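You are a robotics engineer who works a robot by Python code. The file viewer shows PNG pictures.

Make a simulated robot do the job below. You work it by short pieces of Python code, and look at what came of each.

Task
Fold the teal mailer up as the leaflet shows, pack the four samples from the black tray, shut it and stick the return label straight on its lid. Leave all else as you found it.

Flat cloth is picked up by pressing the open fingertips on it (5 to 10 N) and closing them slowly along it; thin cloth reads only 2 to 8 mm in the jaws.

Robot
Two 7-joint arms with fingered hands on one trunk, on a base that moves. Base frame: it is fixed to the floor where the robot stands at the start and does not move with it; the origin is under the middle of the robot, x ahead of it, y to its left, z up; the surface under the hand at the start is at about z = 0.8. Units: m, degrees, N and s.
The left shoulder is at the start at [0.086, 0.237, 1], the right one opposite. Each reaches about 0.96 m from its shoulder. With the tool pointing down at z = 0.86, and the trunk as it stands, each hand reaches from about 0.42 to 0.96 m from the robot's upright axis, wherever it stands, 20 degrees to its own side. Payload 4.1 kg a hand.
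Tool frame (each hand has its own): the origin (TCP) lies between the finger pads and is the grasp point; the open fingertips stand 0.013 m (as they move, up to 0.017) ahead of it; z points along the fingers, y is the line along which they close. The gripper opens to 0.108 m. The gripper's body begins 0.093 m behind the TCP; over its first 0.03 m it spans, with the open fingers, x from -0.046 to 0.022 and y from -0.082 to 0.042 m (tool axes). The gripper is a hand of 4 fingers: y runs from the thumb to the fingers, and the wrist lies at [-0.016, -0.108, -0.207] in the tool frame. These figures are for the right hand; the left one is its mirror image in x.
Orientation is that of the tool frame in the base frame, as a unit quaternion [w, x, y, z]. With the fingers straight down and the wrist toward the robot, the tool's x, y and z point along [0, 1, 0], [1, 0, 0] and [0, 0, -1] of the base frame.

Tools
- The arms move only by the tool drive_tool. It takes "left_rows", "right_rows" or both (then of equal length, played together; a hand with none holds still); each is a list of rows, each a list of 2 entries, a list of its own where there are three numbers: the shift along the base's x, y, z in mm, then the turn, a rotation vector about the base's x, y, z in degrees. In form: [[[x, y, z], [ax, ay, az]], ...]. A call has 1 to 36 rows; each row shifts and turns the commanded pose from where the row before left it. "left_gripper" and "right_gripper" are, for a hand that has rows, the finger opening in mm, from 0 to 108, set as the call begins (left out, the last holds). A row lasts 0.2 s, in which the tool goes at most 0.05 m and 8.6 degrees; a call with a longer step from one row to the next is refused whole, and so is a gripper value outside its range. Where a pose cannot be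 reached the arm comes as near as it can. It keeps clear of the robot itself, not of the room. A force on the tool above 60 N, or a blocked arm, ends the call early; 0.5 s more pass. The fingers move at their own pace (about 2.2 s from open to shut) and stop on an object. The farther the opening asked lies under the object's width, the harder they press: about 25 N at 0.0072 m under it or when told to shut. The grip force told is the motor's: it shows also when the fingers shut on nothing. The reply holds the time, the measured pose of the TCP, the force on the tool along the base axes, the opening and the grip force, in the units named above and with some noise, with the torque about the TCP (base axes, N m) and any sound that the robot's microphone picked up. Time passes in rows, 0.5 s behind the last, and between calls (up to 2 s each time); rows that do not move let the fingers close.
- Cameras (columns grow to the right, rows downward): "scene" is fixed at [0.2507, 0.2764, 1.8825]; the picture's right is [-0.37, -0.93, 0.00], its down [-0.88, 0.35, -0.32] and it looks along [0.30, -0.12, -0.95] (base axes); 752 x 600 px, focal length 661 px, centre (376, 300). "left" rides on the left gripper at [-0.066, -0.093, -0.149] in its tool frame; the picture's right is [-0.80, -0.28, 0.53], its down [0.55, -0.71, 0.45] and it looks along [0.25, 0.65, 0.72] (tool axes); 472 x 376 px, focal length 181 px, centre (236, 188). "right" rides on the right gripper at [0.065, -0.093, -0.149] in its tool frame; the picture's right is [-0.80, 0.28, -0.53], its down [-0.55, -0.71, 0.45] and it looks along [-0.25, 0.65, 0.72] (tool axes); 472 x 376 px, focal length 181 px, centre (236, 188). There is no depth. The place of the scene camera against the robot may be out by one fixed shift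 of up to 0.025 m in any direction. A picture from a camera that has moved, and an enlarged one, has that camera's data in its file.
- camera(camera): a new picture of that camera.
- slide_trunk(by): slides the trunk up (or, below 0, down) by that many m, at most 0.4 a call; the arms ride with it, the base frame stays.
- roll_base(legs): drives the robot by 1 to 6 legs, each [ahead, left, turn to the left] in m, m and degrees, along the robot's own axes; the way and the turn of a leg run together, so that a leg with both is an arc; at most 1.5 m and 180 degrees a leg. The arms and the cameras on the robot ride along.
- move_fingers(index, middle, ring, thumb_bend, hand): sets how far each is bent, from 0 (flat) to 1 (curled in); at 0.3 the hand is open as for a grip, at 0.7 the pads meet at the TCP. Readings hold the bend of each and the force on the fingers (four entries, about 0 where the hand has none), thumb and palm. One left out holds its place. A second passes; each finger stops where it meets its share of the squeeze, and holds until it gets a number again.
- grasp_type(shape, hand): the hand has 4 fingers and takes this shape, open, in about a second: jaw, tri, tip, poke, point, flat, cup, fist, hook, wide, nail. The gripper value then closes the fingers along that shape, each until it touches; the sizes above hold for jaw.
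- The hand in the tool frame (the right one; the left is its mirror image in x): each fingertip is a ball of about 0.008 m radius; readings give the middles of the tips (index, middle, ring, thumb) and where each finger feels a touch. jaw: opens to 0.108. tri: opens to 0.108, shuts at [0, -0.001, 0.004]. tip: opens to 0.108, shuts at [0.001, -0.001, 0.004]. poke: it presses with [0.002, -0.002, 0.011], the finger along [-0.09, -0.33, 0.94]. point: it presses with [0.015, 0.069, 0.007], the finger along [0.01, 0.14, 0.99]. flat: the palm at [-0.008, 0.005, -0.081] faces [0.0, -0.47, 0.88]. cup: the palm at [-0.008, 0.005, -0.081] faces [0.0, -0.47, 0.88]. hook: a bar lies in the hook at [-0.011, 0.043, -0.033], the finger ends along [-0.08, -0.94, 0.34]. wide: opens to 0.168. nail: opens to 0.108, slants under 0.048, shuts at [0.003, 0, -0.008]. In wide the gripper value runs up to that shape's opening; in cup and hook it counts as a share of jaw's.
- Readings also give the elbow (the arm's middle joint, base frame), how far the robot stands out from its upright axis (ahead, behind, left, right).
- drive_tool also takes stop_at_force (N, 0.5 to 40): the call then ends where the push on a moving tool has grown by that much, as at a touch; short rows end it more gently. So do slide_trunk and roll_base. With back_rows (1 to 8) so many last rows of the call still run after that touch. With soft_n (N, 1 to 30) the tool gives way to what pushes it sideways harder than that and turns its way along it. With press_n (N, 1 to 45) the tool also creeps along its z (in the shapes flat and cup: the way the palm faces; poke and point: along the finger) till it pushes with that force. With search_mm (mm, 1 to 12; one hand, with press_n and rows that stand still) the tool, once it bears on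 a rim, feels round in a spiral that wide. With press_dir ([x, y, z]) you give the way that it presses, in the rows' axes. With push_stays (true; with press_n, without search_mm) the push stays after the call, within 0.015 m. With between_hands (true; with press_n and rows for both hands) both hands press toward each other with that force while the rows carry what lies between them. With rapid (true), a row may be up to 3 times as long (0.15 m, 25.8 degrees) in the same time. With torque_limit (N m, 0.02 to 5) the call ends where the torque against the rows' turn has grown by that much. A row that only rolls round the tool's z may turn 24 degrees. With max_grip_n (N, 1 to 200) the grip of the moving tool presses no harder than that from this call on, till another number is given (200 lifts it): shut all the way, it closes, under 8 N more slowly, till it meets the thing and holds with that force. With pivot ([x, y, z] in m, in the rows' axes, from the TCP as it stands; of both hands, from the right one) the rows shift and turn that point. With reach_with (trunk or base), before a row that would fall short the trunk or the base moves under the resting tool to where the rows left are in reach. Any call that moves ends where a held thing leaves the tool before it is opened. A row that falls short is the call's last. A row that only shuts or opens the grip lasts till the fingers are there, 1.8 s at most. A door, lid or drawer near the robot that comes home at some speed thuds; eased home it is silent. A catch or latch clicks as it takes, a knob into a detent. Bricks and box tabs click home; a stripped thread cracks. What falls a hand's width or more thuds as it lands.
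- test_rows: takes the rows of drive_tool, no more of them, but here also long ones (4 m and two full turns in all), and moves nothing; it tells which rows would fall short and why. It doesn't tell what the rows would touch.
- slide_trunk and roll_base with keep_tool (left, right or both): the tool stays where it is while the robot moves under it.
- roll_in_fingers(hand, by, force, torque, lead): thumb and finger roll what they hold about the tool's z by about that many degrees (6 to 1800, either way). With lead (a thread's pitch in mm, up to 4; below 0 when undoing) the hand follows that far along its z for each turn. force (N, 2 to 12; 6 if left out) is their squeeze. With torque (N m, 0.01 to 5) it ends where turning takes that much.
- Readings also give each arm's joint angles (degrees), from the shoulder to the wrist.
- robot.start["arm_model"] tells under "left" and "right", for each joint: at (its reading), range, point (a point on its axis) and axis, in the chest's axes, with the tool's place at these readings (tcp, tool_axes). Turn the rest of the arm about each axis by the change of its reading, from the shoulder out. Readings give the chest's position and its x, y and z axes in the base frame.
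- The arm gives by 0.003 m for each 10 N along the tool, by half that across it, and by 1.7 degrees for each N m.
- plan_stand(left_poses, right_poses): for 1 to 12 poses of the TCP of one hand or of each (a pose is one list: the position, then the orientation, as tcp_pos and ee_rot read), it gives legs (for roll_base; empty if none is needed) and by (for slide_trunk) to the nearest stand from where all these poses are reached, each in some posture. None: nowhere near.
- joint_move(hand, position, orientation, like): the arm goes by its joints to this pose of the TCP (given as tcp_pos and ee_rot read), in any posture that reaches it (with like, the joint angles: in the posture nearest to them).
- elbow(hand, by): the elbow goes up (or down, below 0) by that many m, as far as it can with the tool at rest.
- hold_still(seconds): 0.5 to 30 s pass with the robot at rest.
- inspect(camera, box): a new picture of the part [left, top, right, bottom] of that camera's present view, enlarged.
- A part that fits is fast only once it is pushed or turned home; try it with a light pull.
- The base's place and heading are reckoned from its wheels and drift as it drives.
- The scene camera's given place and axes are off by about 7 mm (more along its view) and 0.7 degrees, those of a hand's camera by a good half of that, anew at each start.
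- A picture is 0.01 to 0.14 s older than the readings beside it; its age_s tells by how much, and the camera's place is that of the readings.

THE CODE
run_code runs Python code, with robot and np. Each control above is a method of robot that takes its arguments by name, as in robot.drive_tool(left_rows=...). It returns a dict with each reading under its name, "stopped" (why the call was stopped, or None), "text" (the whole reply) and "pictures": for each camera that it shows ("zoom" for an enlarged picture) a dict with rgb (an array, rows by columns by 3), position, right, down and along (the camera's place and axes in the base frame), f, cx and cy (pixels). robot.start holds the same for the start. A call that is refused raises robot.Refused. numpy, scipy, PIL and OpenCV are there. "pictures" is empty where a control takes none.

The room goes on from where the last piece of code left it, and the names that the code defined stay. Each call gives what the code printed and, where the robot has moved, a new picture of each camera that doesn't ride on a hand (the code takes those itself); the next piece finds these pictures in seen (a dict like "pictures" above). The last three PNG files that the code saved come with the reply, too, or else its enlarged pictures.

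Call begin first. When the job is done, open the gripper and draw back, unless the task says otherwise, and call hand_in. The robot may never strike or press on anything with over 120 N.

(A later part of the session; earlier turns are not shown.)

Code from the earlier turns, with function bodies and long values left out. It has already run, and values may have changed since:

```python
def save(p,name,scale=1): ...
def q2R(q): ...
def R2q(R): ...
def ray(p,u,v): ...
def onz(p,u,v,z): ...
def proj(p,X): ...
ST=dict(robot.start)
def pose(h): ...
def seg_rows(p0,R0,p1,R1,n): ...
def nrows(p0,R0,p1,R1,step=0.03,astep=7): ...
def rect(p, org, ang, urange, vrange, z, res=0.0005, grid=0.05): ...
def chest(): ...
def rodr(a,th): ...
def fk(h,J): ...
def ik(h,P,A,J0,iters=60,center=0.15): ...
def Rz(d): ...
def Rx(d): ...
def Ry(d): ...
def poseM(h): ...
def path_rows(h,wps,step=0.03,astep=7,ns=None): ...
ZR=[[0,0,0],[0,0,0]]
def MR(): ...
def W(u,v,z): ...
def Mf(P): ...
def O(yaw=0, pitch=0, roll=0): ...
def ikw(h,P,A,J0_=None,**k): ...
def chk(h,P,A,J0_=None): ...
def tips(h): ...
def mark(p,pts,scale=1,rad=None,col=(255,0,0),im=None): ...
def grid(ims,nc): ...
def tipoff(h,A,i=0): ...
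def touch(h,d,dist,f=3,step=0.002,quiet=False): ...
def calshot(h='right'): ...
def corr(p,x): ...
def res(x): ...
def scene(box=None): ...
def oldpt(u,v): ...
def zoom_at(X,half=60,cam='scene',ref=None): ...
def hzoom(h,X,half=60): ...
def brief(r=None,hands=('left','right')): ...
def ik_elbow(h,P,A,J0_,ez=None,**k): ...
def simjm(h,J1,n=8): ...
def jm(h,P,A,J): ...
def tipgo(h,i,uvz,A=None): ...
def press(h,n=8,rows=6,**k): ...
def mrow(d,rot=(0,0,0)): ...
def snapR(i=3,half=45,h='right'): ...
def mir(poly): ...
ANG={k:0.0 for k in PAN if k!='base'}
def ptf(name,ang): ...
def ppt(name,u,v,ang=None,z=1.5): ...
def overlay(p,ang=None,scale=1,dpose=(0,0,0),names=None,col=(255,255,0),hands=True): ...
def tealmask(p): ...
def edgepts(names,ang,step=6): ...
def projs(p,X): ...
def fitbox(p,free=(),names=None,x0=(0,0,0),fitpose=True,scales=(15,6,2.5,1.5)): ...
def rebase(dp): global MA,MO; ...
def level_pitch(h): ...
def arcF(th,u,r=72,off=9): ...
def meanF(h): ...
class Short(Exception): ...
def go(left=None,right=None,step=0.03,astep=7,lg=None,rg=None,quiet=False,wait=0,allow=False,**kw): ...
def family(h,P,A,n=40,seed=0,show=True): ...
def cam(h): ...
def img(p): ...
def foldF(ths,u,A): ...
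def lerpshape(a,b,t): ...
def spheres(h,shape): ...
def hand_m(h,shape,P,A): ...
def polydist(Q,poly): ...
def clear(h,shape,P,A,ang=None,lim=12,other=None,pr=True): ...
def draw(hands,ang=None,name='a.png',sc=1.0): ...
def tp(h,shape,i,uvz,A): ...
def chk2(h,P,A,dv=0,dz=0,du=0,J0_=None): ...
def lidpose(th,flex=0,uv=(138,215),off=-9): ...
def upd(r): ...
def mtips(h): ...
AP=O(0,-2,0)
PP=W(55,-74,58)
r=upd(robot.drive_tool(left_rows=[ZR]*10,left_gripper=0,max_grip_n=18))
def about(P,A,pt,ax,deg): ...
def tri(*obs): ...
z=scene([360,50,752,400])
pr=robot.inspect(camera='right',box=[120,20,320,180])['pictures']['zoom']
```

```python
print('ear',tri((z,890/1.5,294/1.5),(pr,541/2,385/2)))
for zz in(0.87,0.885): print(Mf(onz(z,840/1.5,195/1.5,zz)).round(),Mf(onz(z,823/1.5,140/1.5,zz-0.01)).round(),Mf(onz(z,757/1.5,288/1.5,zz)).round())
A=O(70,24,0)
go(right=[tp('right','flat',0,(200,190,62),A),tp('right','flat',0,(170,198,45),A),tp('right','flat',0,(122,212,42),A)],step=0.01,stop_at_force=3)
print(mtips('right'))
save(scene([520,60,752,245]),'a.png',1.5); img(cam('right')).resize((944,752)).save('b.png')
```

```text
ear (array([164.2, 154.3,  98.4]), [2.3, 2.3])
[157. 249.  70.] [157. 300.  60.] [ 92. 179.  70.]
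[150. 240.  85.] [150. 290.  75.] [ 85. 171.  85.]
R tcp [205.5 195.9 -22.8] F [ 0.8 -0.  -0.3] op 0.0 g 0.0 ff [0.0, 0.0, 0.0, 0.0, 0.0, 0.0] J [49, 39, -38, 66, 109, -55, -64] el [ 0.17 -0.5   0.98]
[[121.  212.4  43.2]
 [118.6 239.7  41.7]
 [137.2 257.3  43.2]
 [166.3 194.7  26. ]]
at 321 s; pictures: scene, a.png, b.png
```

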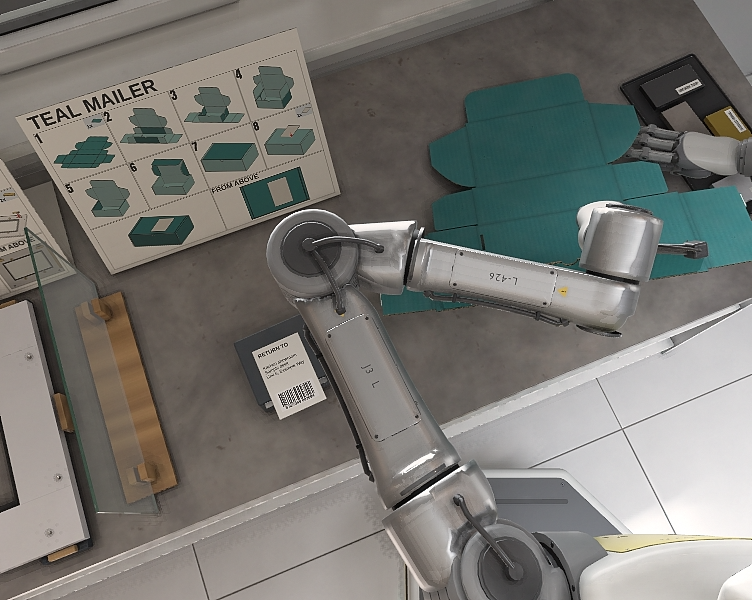

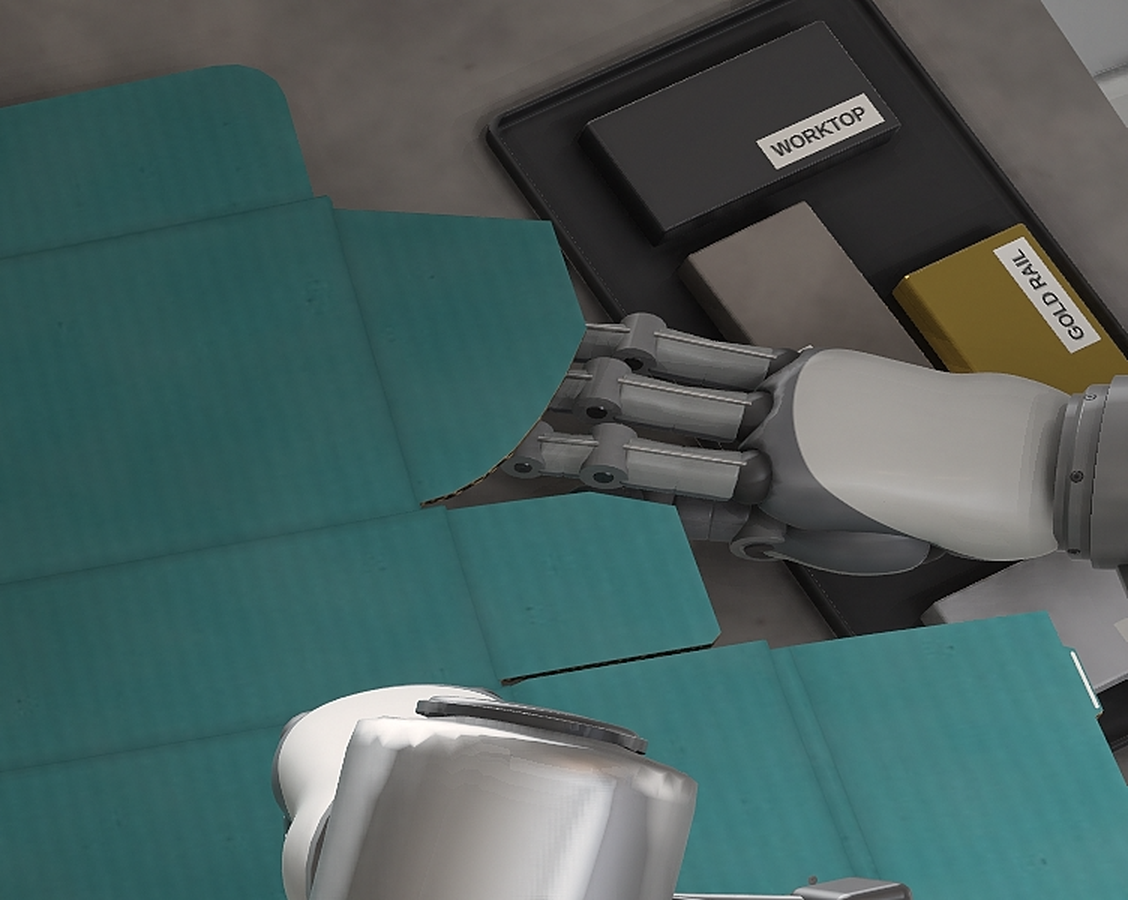

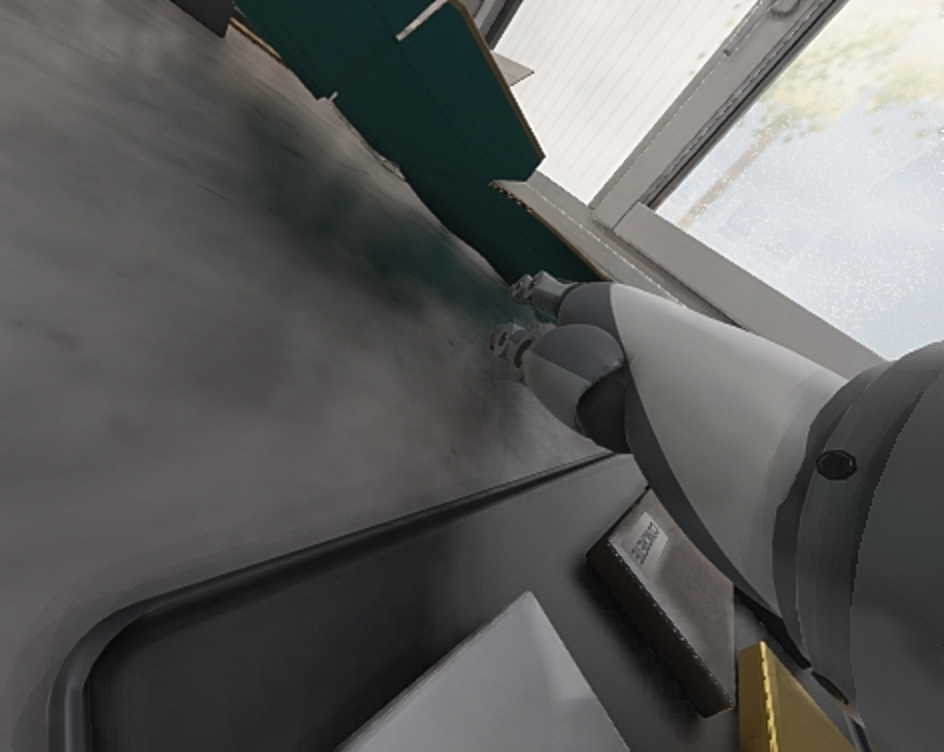

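```python
go(left=[about(PP,AP,(-182,275,0),(-0.63,-0.77,0),a) for a in(14,10)],step=0.012,wait=3)
Pe,Ae=about(PP,AP,(0,-76.5,0),(1,0,0),10)
go(left=(Pe+[0,0,0.012],Ae),step=0.008,astep=3,wait=3)
go(left=(Pe+[0,0,0.0],Ae),step=0.002,stop_at_force=3,allow=True); upd(robot.hold_still(seconds=1)); brief()
save(scene([360,50,752,400]),'a.png',1.5); img(cam('right')).resize((944,752)).save('b.png')
```

```text
L tcp [ 42.  -63.5 129. ] F [-0.  -0.1 -0.6] op 0.0013 g 17.8 ff [8.2, 4.9, 0.8, 0.0, 13.8, 0.1] J [78, 40, -77, 137, 53, -93, 115] el [0.53 0.2  1.13]
L tcp [ 55.4 -83.3  67.6] F [ 0.2  0.2 -0.5] op 0.0006 g 17.7 ff [7.6, 4.6, 1.2, 0.0, 13.4, 0.1] J [78, 28, -95, 137, 30, -108, 125] el [0.51 0.13 1.09]
L tcp [ 56.1 -85.2  58.6] F [-1.2  0.4  0.3] op 0.0005 g 17.9 ff [8.1, 5.4, 1.3, 0.0, 14.3, 0.0] J [76, 28, -96, 137, 28, -108, 125] el [0.51 0.14 1.08]
L tcp [ 56.1 -85.2  58.6] F [-0.4  0.4  0.4] op 0.0005 g 18.2 ff [7.2, 5.8, 1.5, 0.0, 14.5, 0.1] J [76, 28, -96, 137, 28, -108, 125] el [0.51 0.14 1.08]
R tcp [205.7 196.5 -23.6] F [-0.  -0.  -0.7] op 0.0 g 0.0 ff [0.0, 0.7, 0.0, 0.0, 0.1, 0.1] J [49, 40, -39, 66, 110, -55, -64] el [ 0.17 -0.5   0.98]
at 329 s; pictures: scene, a.png, b.png
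```

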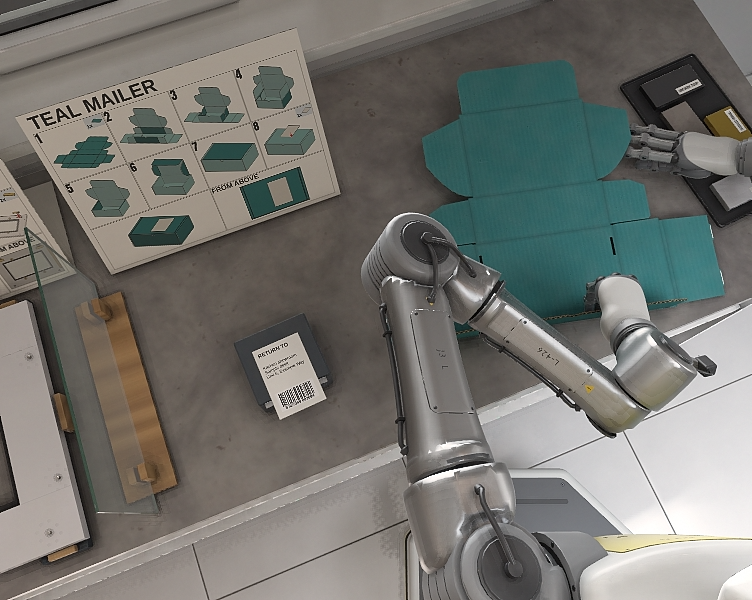

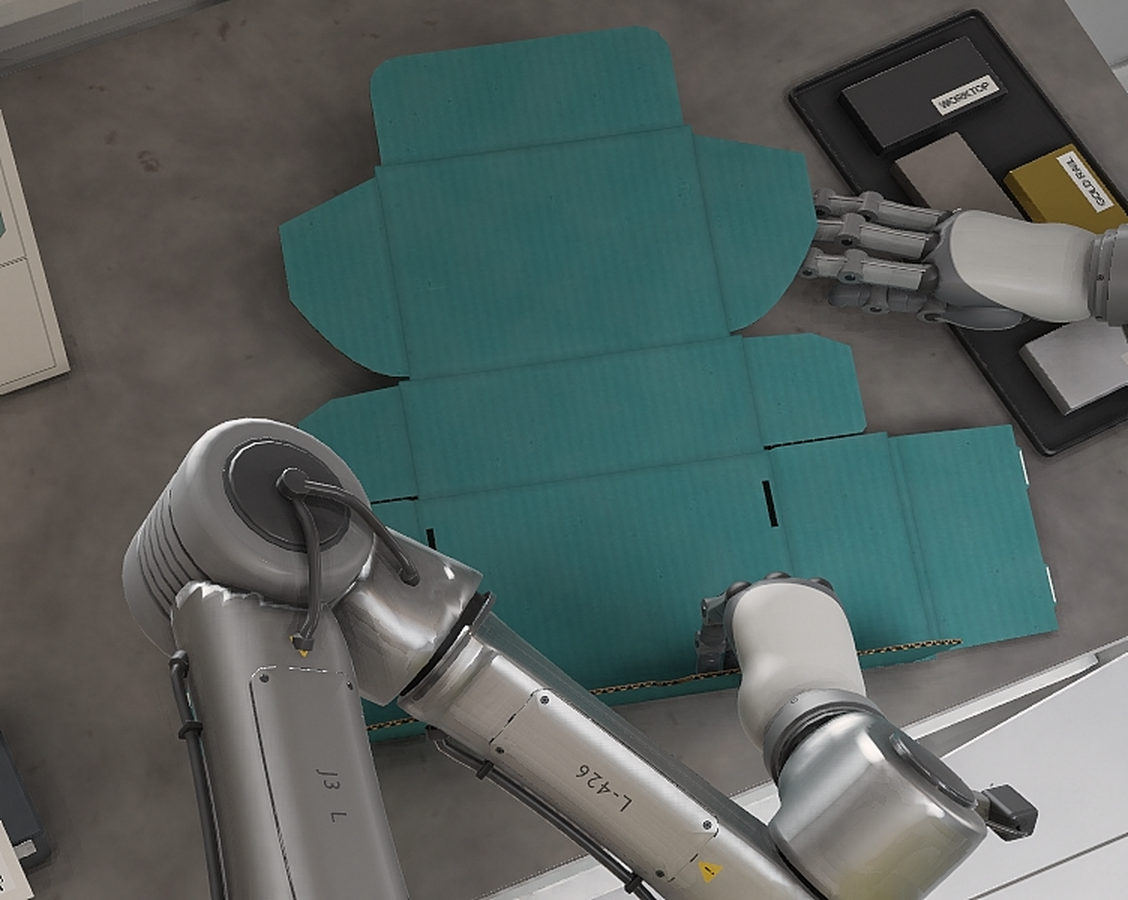

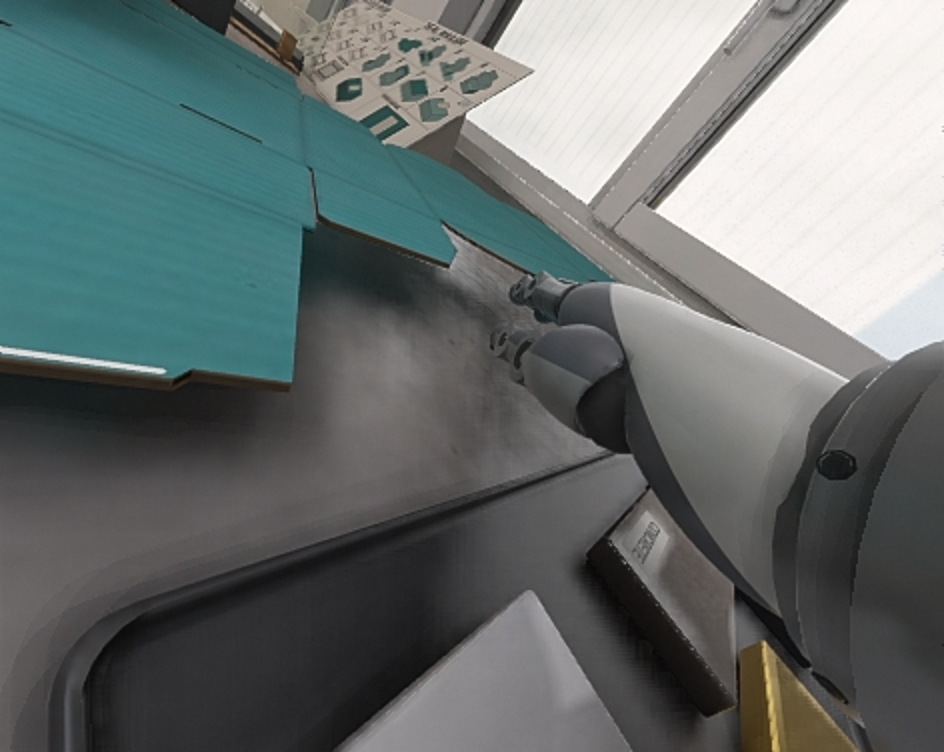

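```python
z=scene([360,50,752,400]); pr=cam('right')
print('white corner',tri((z,1018/1.5,348/1.5),(pr,530/2,590/2)))
print('ear',tri((z,853/1.5,346/1.5),(pr,447/2,264/2)))
print('flap',tri((z,1011/1.5,425/1.5),(pr,291/2,382/2)))
A=O(72,28,0)
chk('right',*tp('right','flat',0,(100,222,44),A))
go(right=tp('right','flat',0,(98,222,42),A),step=0.004,stop_at_force=3,allow=True); upd(robot.hold_still(seconds=1)); brief()
save(scene([360,50,752,400]),'a.png',1.5); img(cam('right')).resize((944,752)).save('b.png')
```

```text
white corner (array([291.2, 161.3,  12. ]), [0.1, 0.1])
ear (array([162.8, 148.5,  38.5]), [2.6, 2.6])
flap (array([266.4,  95. ,  28.6]), [0.0, 0.0])
right J [ 47  25 -15  57  93 -69 -69] err 0.0000 margin 46 elbow [ 0.2  -0.44  0.93] wrist [373. 164. 104.]
R tcp [179.  209.2 -24.8] F [ 0.2  0.6 -0.3] op 0.1037 g 0.1 ff [0.6, 0.0, 0.1, 0.0, 0.0, 0.1] J [51, 34, -35, 59, 112, -58, -71] el [ 0.19 -0.48  0.97]
L tcp [ 55.7 -84.9  58.7] F [-0.2  0.2  0.2] op 0.0006 g 17.5 ff [9.3, 4.5, 1.0, 0.0, 14.6, 0.1] J [76, 28, -96, 137, 28, -108, 126] el [0.51 0.14 1.08]
R tcp [178.2 209.4 -26.8] F [ 0.3  0.  -0.8] op 0.0 g 0.1 ff [0.1, 0.5, 0.0, 0.1, 0.0, 0.1] J [51, 34, -35, 59, 112, -57, -70] el [ 0.19 -0.48  0.97]
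at 333 s; pictures: scene, a.png, b.png
```

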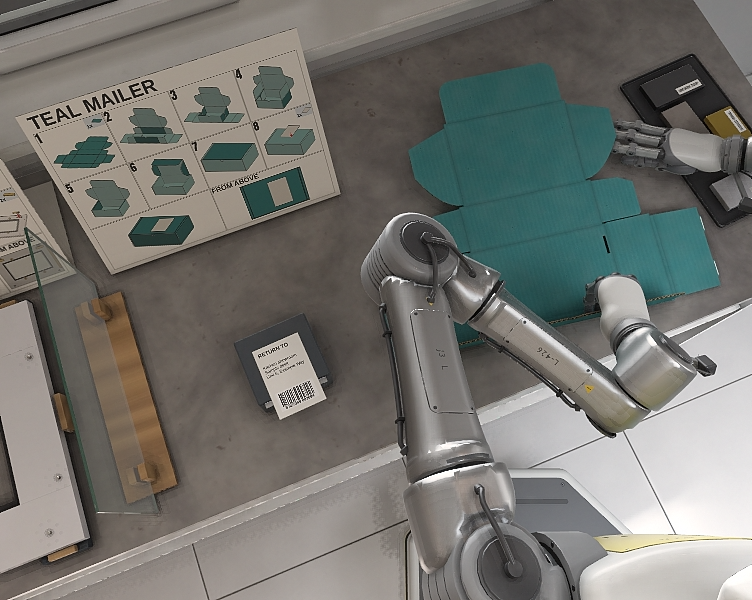

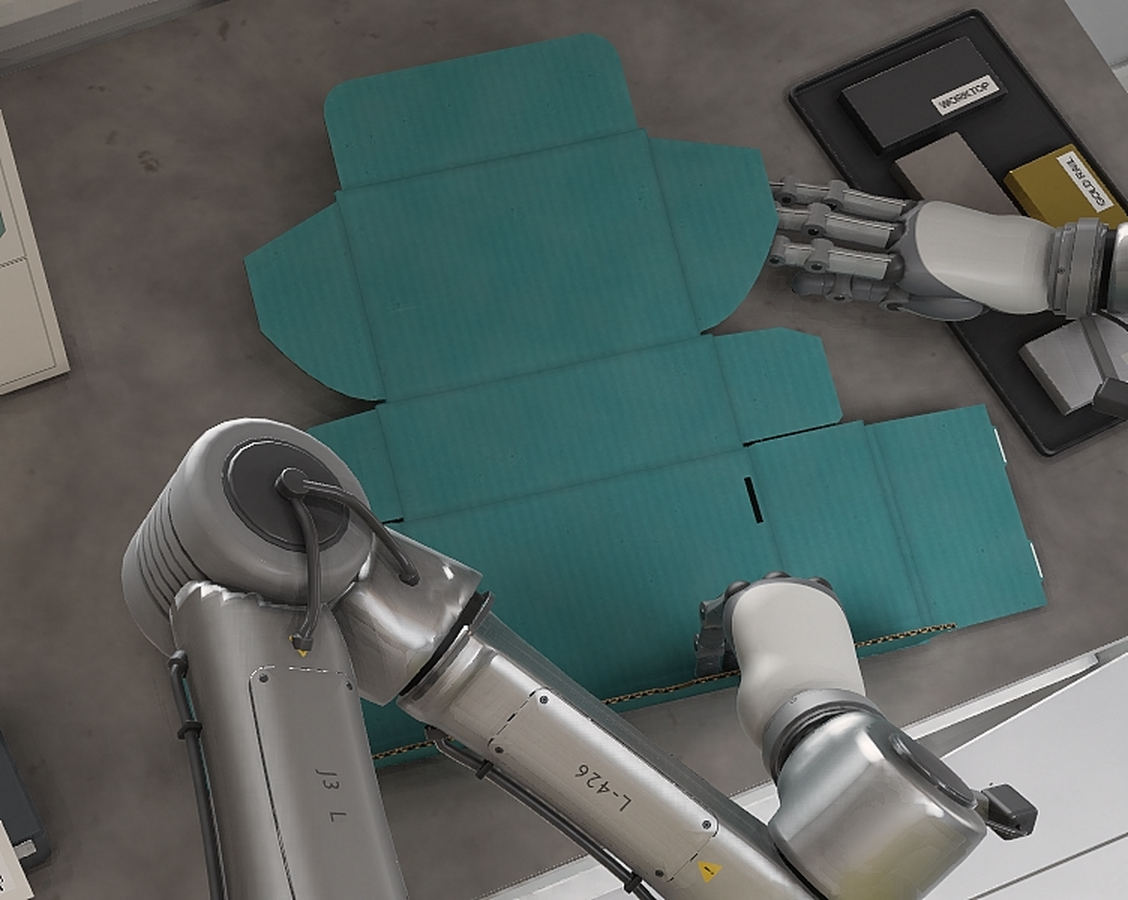

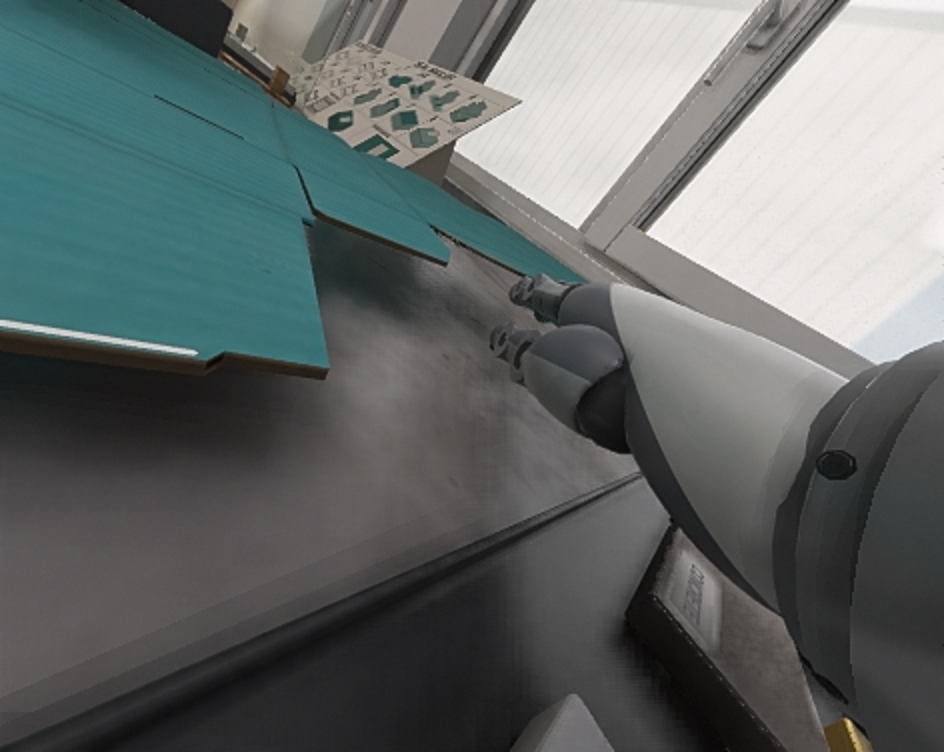

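```python
press('left',7)
A=O(80,31,0)
chk('right',*tp('right','flat',0,(68,222,44),A))
go(right=tp('right','flat',0,(68,222,43),A),step=0.004,stop_at_force=4,allow=True); upd(robot.hold_still(seconds=1)); brief()
save(scene([360,50,752,400]),'a.png',1.5)
```

```text
L tcp [ 55.2 -83.9  56.9] F [-0.4 -0.4  5.3] op 0.0006 g 18.2 ff [10.4, 4.9, 1.2, 0.0, 16.0, 0.0] J [76, 28, -96, 136, 27, -108, 125] el [0.51 0.14 1.08]
right J [ 62  17  -5  23  90 -80 -92] err 0.0001 margin 21 elbow [ 0.28 -0.4   1.01] wrist [349. 202.  89.]
R tcp [145.  225.4 -32.9] F [ 1.4  0.2 -0.6] op 0.1037 g 0.2 ff [0.7, 0.0, 0.0, 0.0, 0.0, 0.0] J [63, 20, -19, 22, 104, -76, -93] el [ 0.28 -0.4   1.02]
L tcp [ 55.3 -84.3  56.4] F [ 0.8 -0.3  5.9] op 0.0018 g 18.3 ff [10.0, 4.5, 1.4, 0.0, 15.8, 0.0] J [76, 28, -96, 136, 27, -108, 126] el [0.51 0.14 1.08]
R tcp [144.4 224.9 -32.4] F [ 0.2 -0.3 -0.4] op 0.0 g 0.1 ff [0.7, 0.0, 0.0, 0.0, 0.1, 0.0] J [63, 20, -20, 23, 104, -76, -92] el [ 0.28 -0.4   1.02]
at 338 s; pictures: scene, a.png
```

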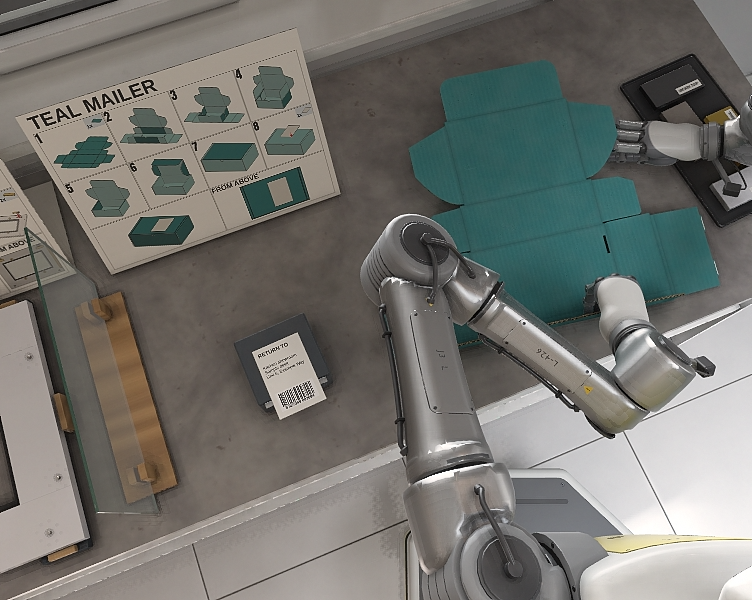

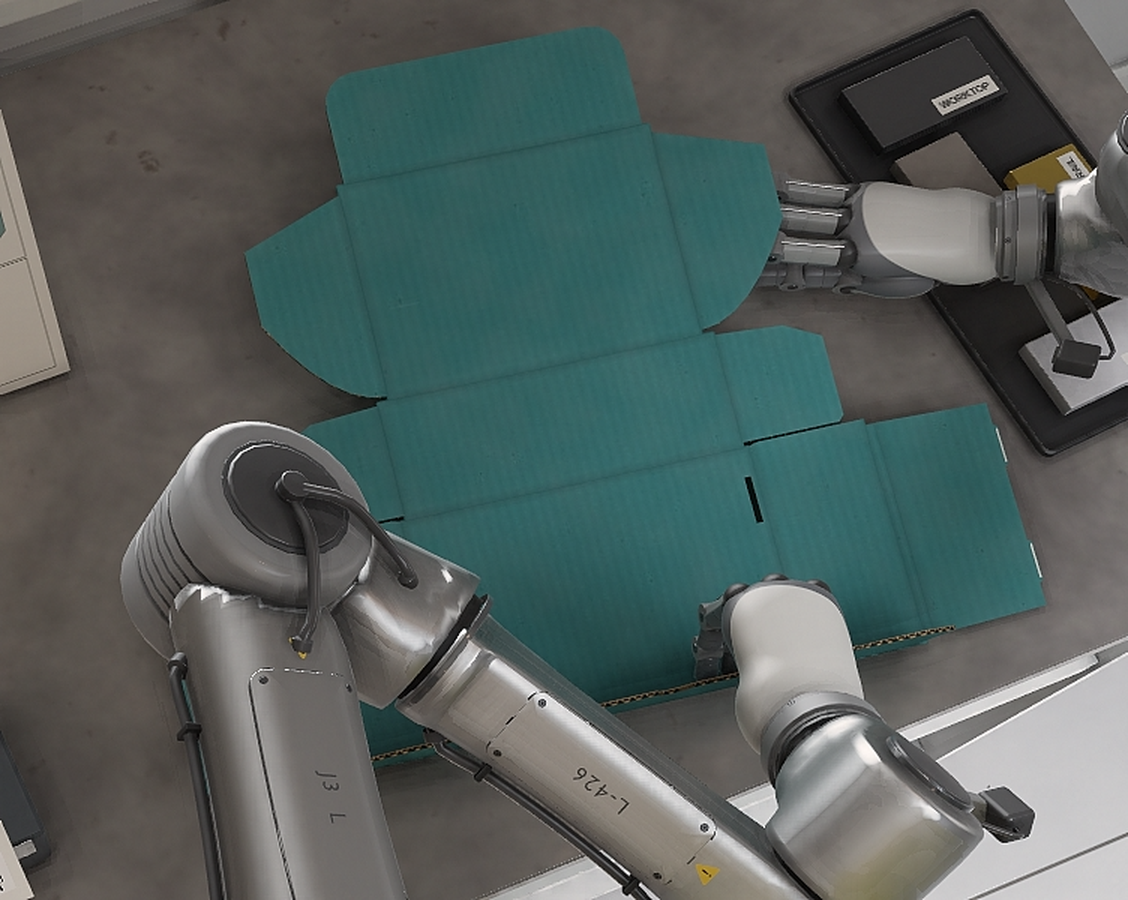

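```python
go(left=(W(55,-84,60),None),quiet=True)
r=upd(robot.drive_tool(left_rows=[ZR]*6,left_gripper=45)); brief(r)
go(left=(W(55,-95,135),None),step=0.02)
AH=O(-72,2.2,0)
go(left=[(W(10,-40,160),O(-30,0,0)),(W(-55,-15,110),AH)],lg=108)
upd(robot.hold_still(seconds=1))
z=scene([360,50,752,400]); save(z,'a.png',1.5); print(mtips('left'))
```

```text
L tcp [ 54.1 -83.6  57.3] F [-0.   0.   0.2] op 0.0442 g 0.0 ff [0.0, 0.0, 0.0, 0.1, 0.0, 0.1] J [76, 28, -96, 136, 27, -108, 125] el [0.52 0.14 1.08]
R tcp [144.3 225.4 -32.8] F [ 0.1 -0.1 -0.7] op 0.0001 g 0.0 ff [0.5, 0.1, 0.1, 0.1, 0.0, 0.0] J [64, 19, -17, 21, 102, -77, -93] el [ 0.29 -0.4   1.02]
L tcp [ 54.8 -95.4 132.7] F [-0.2  0.7 -0.3] op 0.0442 g 0.1 ff [0.0, 0.0, 0.0, 0.0, 0.1, 0.1] J [93, 31, -95, 144, 44, -105, 135] el [0.52 0.12 1.2 ]
L tcp [-53.1 -16.8 112.2] F [-0.3 -0.4  0.1] op 0.1038 g 0.3 ff [0.0, 0.0, 0.0, 0.0, 0.0, 0.0] J [98, 64, -110, 130, 70, -21, 25] el [0.5  0.33 1.28]
[[   9.1   -5.6  110.8]
 [   3.6   10.4  110.1]
 [  -2.6   29.6  113.8]
 [-113.3  -28.9  107.9]]
at 347 s; pictures: scene, a.png
```

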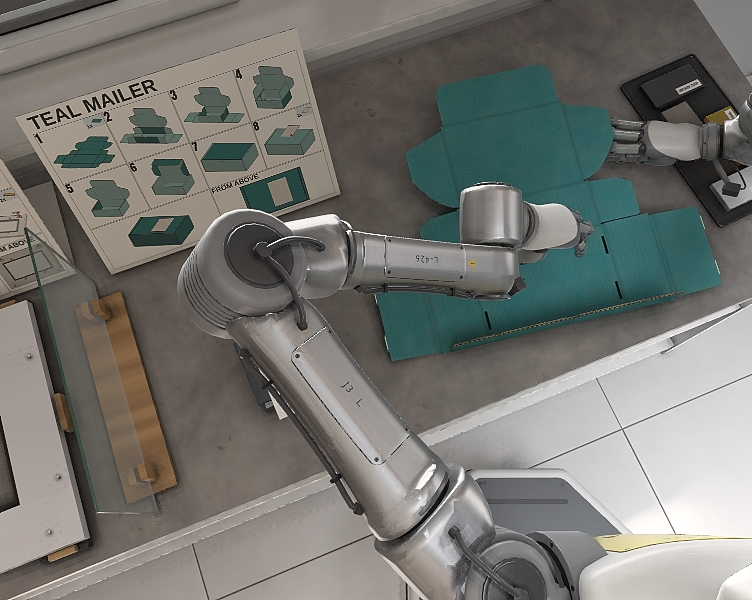

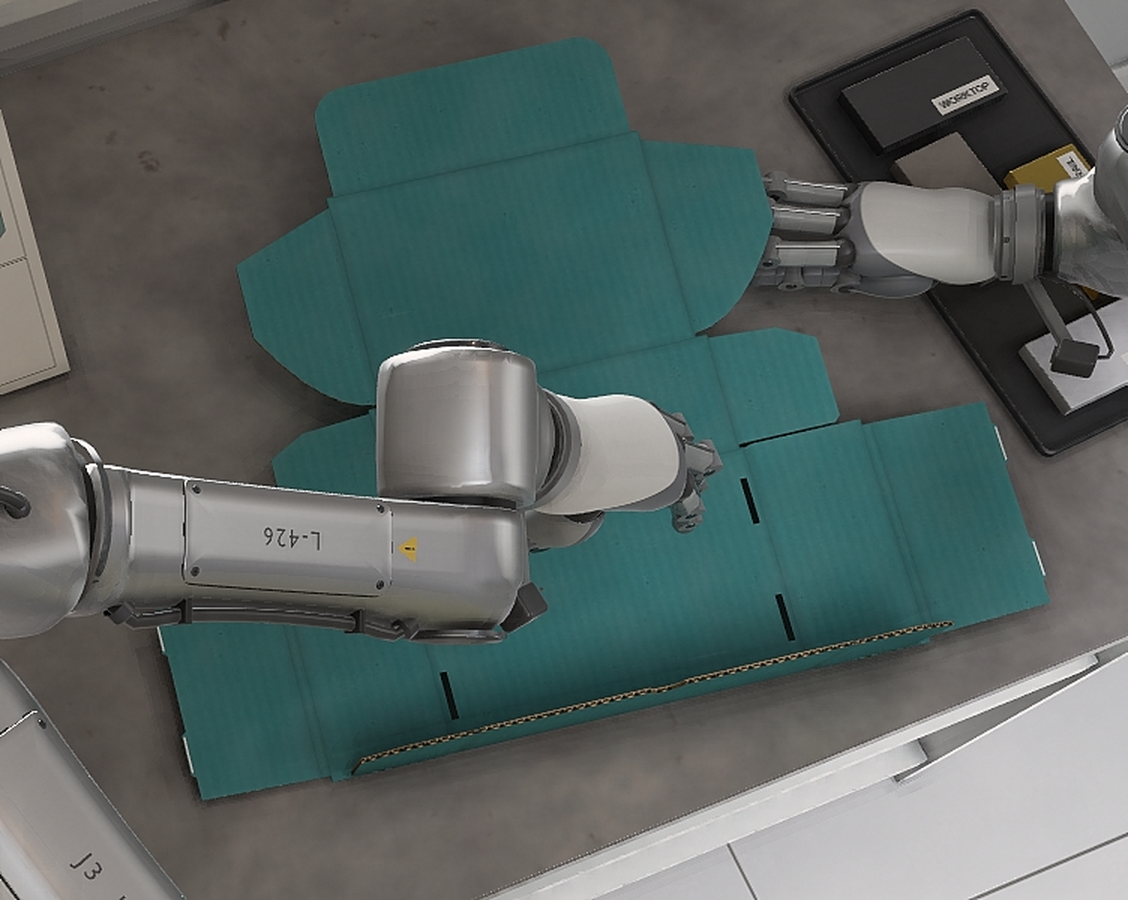

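```python
go(left=(W(-55,-12,50),AH),quiet=True)
go(left=(W(-55,-12,14),AH),step=0.003,stop_at_force=14,allow=True)
press('left',20,rows=10); brief()
z=scene([360,50,752,400]); ANG['B']=18; x=fitbox(z,free=['F','B','L','Wr'],x0=(-11,-10,10)); print(x); overlay(z,dpose=x,ang=dict(zip(['F','B','L','Wr'],x[3:])),scale=1.5).save('a.png')
```

```text
L tcp [-51.  -10.8  15.2] F [-1.3  0.5  4.9] op 0.1057 g 0.1 ff [0.0, 1.1, 0.0, 0.2, 3.5, 0.1] J [80, 60, -105, 123, 51, -22, 30] el [0.51 0.33 1.18]
L tcp [-51.9  -9.8  12.1] F [-2.   0.1 18.3] op 0.1018 g 0.0 ff [0.1, 7.7, 0.1, 0.1, 11.7, 0.1] J [80, 59, -104, 123, 51, -23, 31] el [0.51 0.32 1.17]
L tcp [-51.9  -9.8  12.1] F [-2.   0.1 18.3] op 0.1018 g 0.0 ff [0.1, 7.7, 0.1, 0.1, 11.7, 0.1] J [80, 59, -104, 123, 51, -23, 31] el [0.51 0.32 1.17]
R tcp [144.6 223.7 -32.2] F [ 0.8  0.6 -1.6] op 0.0001 g 0.1 ff [0.1, 1.8, 0.0, 0.1, 0.0, 0.0] J [64, 19, -18, 21, 103, -77, -93] el [ 0.28 -0.4   1.02]
[-19.827  -18.4716  12.2454  94.1828  17.7223  -0.5709  14.416 ]
at 355 s; pictures: scene, a.png
```

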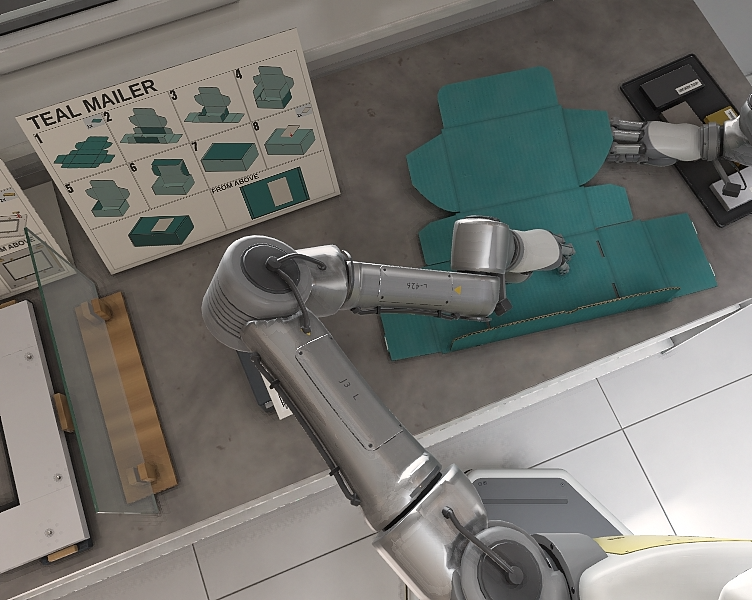

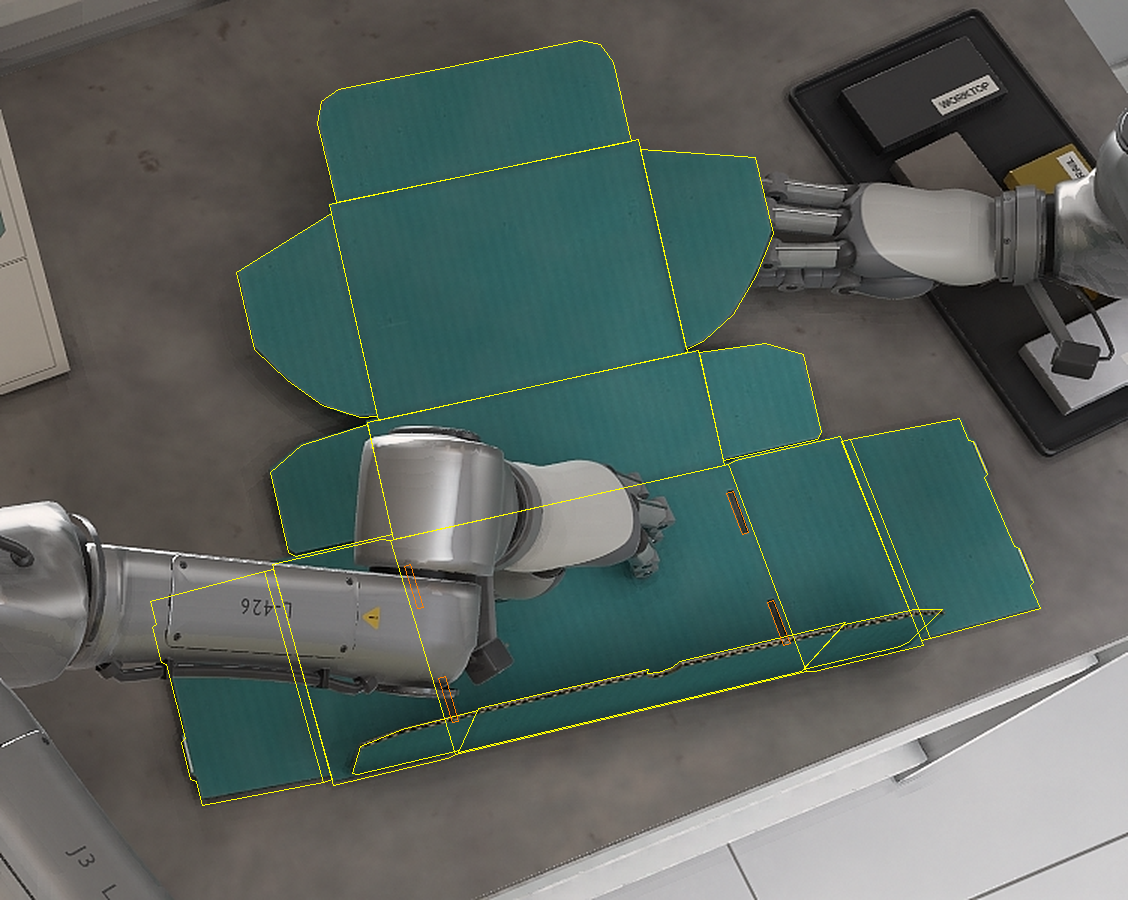

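```python
rebase(x); ANG.update(F=93,B=18,L=0,Wr=14); print(mtips('right'),mtips('left'),Mf(ST['chest position']))
def lidpose(th,flex=5,uv=(135,210),off=-9):
    yaw=np.interp(th,[15,25,45,70,90,120],[68,70,78,90,98,104]); pit=np.interp(th,[15,25,45,70,90,120],[31,36,42,40,34,28])
    return tp('right','flat',0,ppt('Wr',*uv,{**ANG,'B':th,'L':flex,'Wr':0},z=off),O(yaw,pit,0))
Jp=ST['right_joint angles']
for th in(15,22,30,45,60,75,90,105,118):
    print(th,end=' '); clear('right','flat',*lidpose(th),ang={'B':th,'L':5,'Wr':6},lim=4,other=('left','jaw',*poseM('left'))); Jp=chk('right',*lidpose(th),Jp)
for th in (70,80,90): clear('left','jaw',*poseM('left'),ang={'B':th,'L':6,'Wr':6},lim=25) 
```

```text
frame [ 0.4903 -0.1258  0.    ] -8.325794452931119
[[136.  219.5  38.8]
 [134.4 244.7  45.1]
 [154.1 262.5  43.6]
 [178.5 199.7  20.6]] [[ 33.8  13.6  11. ]
 [ 31.4  32.1  10.5]
 [ 29.4  50.4  14.3]
 [-92.9  16.8   9. ]] [ -77.074  -529.0015  345.4   ]
15 right {'Wr:r': 3, 'Wr:m': -11, 'Wr:i': -11, 'table:ttip': 1, 'other:itip/r': 167}
right J [ 62  17  -4  21  90 -80 -94] err 0.0006 margin 19 elbow [ 0.28 -0.39  1.01] wrist [405. 129.  76.]
22 right {'Wr:m': -7, 'Wr:i': -11, 'other:itip/r': 163}
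right J [ 63  17  -1  18  90 -82 -97] err 0.0030 margin 16 elbow [ 0.28 -0.39  1.02] wrist [408. 128.  76.]
30 right {'Wr:m': -3, 'Wr:i': -10, 'other:itip/r': 156}
right J [ 65  17   2  15  91 -86 -99] err 0.0084 margin 13 elbow [ 0.29 -0.4   1.03] wrist [410. 128.  80.]
45 right {'Wr:i': -5, 'other:itip/r': 142}
right J [  65   17    5   15   91  -94 -100] err 0.0146 margin 13 elbow [ 0.29 -0.4   1.03] wrist [413. 131.  89.]
60 right {'Wr:i': 0, 'other:itip/r': 128}
right J [  68   18    2   15   91 -100  -99] err 0.0131 margin 13 elbow [ 0.29 -0.4   1.05] wrist [417. 141. 117.]
75 right {'other:itip/r': 115}
right J [  70   19   -2   15   93 -106 -100] err 0.0063 margin 9 elbow [ 0.3  -0.4   1.06] wrist [416. 149. 141.]
90 right {'other:mtip/r': 102}
right J [  77   18    0    3   83 -110 -108] err 0.0000 margin 1 elbow [ 0.32 -0.39  1.11] wrist [410. 151. 166.]
105 right {'other:mtip/r': 88}
right J [ 170   34    5    2   79  -87 -172] err 1.3244 margin 0 elbow [-0.01 -0.23  1.57] wrist [ 216. -352. 1084.]
118 right {'other:mtip/m': 76}
right J [ 170   51   19    2   83  -16 -172] err 1.5364 margin 0 elbow [-0.06 -0.33  1.55] wrist [ 396. -411. 1057.]
left {'base:itip': 0, 'base:r': 9, 'base:m': 5, 'base:mtip': 0, 'base:ttip': -3, 'base:t': 3, 'base:i': 5, 'base:rtip': 4, 'B:r': 22, 'B:rtip': 21, 'Sl:ttip': 21, 'Sl:t': 23, 'table:ttip': 0}
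left {'base:itip': 0, 'base:r': 9, 'base:m': 5, 'base:mtip': 0, 'base:ttip': -3, 'base:t': 3, 'base:i': 5, 'base:rtip': 4, 'B:r': 20, 'B:rtip': 20, 'Sl:ttip': 21, 'Sl:t': 23, 'table:ttip': 0}
left {'base:itip': 0, 'base:r': 9, 'base:m': 5, 'base:mtip': 0, 'base:ttip': -3, 'base:t': 3, 'base:i': 5, 'base:rtip': 4, 'B:r': 12, 'B:rtip': 18, 'L:wristtip': 22, 'L:wrist': 1, 'L:r': 9, 'L:palm': 6, 'L:palmtip': 11, 'T:wristtip': 25, 'T:wrist': 12, 'Sl:ttip': 21, 'Sl:t': 23, 'Wl:wristtip': 8, 'Wl:wrist': -2, 'Wl:palm': 24, 'Wl:palmtip': 18, 'table:ttip': 0}
at 355 s; pictures: none, as the robot has not moved
```

```python
press('left',9)
r=upd(robot.roll_base(legs=[[0.02,-0.097,0],[0,0,13]],keep_tool='both')); brief(r); print(r['robot x, y, heading'])
press('left',20,rows=8)
z=scene([360,50,752,400]); FR=['F','B','L','Wr']; x=fitbox(z,free=FR); print(x)
im=overlay(z,dpose=x,ang=dict(zip(FR,x[3:])),scale=1.5); im.save('a.png')
z2=zoom_at(tips('left')[0],30); mark(z2,tips('left'),rad=0.0075).save('b.png')
Jp=ST['right_joint angles']
for th in(22,45,75,90,105,118): Jp=chk('right',*lidpose(th),Jp)
```

```text
L tcp [-31.1  14.5  13.1] F [-1.6 -0.  10.9] op 0.1003 g 0.2 ff [0.0, 2.5, 0.1, 0.1, 7.3, 0.0] J [80, 59, -105, 123, 52, -22, 30] el [0.51 0.32 1.18]
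L tcp [-29.   14.8  13.7] F [-0.9  0.3  8.5] op 0.1002 g 0.1 ff [0.0, 0.9, 0.1, 0.0, 7.4, 0.0] J [100, 48, -126, 117, 78, -3, 8] el [0.44 0.24 1.26]
R tcp [212.7 198.5 -31. ] F [ 0.4  1.3 -2.4] op 0.1039 g 0.0 ff [1.7, 0.1, 0.1, 0.0, 0.0, 0.0] J [40, 37, -26, 71, 107, -56, -66] el [ 0.22 -0.55  0.94]
[-0.0461, -0.0691, -8.8]
L tcp [-28.2  14.2  14.2] F [-2.5 -1.3 19.2] op 0.1005 g 0.0 ff [0.1, 7.3, 0.1, 0.0, 12.5, 0.0] J [100, 48, -125, 117, 77, -4, 8] el [0.44 0.25 1.26]
[ 0.6362 -0.023  -0.0741 94.1829 21.2815 -1.9379 14.0576]
right J [ 36  27  -8  69  95 -69 -69] err 0.0000 margin 46 elbow [ 0.22 -0.5   0.89] wrist [409. 131.  74.]
right J [ 39  26  -4  64 103 -79 -75] err 0.0000 margin 36 elbow [ 0.24 -0.5   0.9 ] wrist [418. 145.  83.]
right J [ 42  34 -13  68 113 -87 -74] err 0.0000 margin 28 elbow [ 0.24 -0.53  0.94] wrist [417. 156. 138.]
right J [ 43  38 -19  73 117 -88 -73] err 0.0000 margin 27 elbow [ 0.24 -0.55  0.96] wrist [410. 151. 166.]
right J [ 41  42 -21  81 118 -87 -71] err 0.0000 margin 28 elbow [ 0.22 -0.57  0.96] wrist [404. 130. 178.]
right J [ 40  45 -24  86 119 -86 -70] err 0.0000 margin 29 elbow [ 0.2  -0.58  0.96] wrist [398. 112. 181.]
at 368 s; pictures: scene, a.png, b.png
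```

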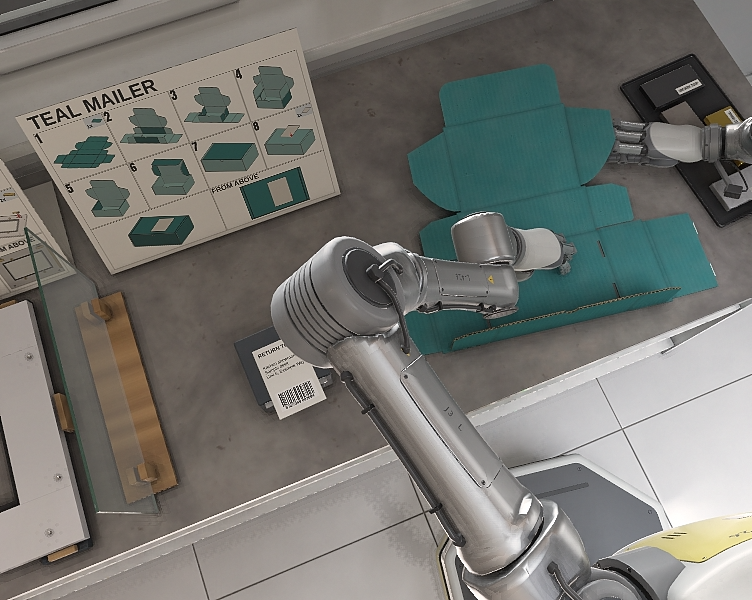

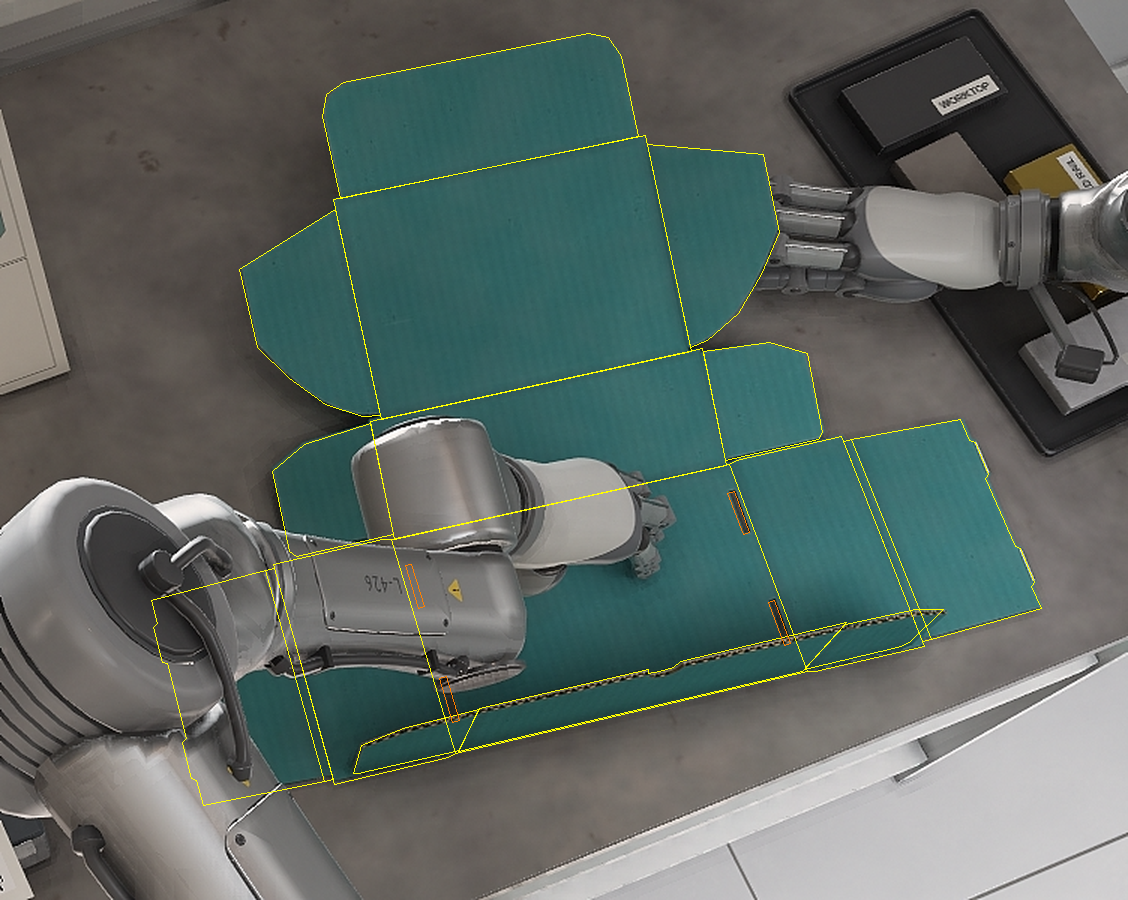

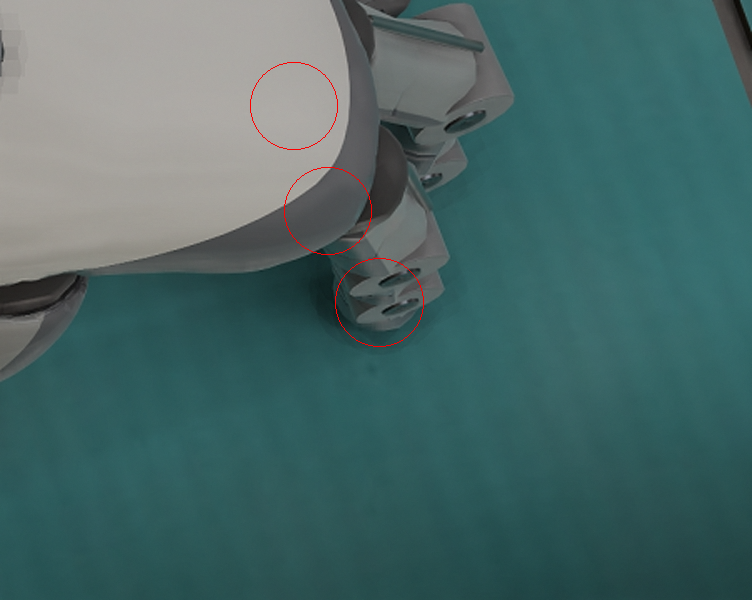

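```python
def lidpose(th,flex=3,uv=(130,210),off=-9):
    yaw=np.interp(th,[15,25,45,70,90,120],[68,70,78,90,98,104]); pit=np.interp(th,[15,25,45,70,90,120],[31,33,39,40,34,28])
    return tp('right','flat',0,ppt('Wr',*uv,{**ANG,'B':th,'L':flex,'Wr':0},z=off),O(yaw,pit,0))
for th in (22,30,40,50,60,70):
    go(right=lidpose(th),step=0.006,astep=3,wait=4,quiet=True); t=np.radians(th)
    F=meanF('right'); print(th,mtips('right')[0],F.round(1),'Ft %.1f'%(-F@[0,-np.sin(t),np.cos(t)]),ST['right_finger forces'],np.round(ST['right_elbow'],2))
z=scene([360,50,752,400]); ANG.update(B=68,L=4,Wr=6); x=fitbox(z,free=FR); print(x)
overlay(z,dpose=x,ang=dict(zip(FR,x[3:])),scale=1.5).save('a.png'); img(cam('right')).resize((944,752)).save('b.png')
```

```text
22 [130.  203.5  46.7] [ 1.3  1.6 -1.5] Ft 2.0 [2.0, 0.0, 0.0, 0.0, 0.1, 0.0] [ 0.22 -0.54  0.93]
30 [129.2 193.9  61.1] [ 0.6  1.1 -2.2] Ft 2.5 [2.0, 0.1, 0.0, 0.0, 0.0, 0.0] [ 0.22 -0.54  0.93]
40 [130.1 185.8  86. ] [ 0.5  1.  -2. ] Ft 2.2 [2.5, 0.1, 0.0, 0.0, 0.0, 0.0] [ 0.23 -0.54  0.93]
50 [132.1 168.4 100.5] [ 0.9  1.7 -1.5] Ft 2.3 [2.5, 0.0, 0.1, 0.1, 0.1, 0.0] [ 0.24 -0.54  0.94]
60 [130.8 150.  116.7] [ 0.6  1.7 -2.2] Ft 2.6 [2.1, 0.0, 0.0, 0.1, 0.0, 0.1] [ 0.24 -0.54  0.95]
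70 [128.6 129.1 127.1] [ 1.3  1.4 -1.3] Ft 1.8 [2.2, 0.0, 0.0, 0.1, 0.0, 0.0] [ 0.24 -0.54  0.95]
[ 1.8846 -0.1355 -0.1906 94.2576 64.5181  7.4688 16.7023]
at 384 s; pictures: scene, a.png, b.png
```

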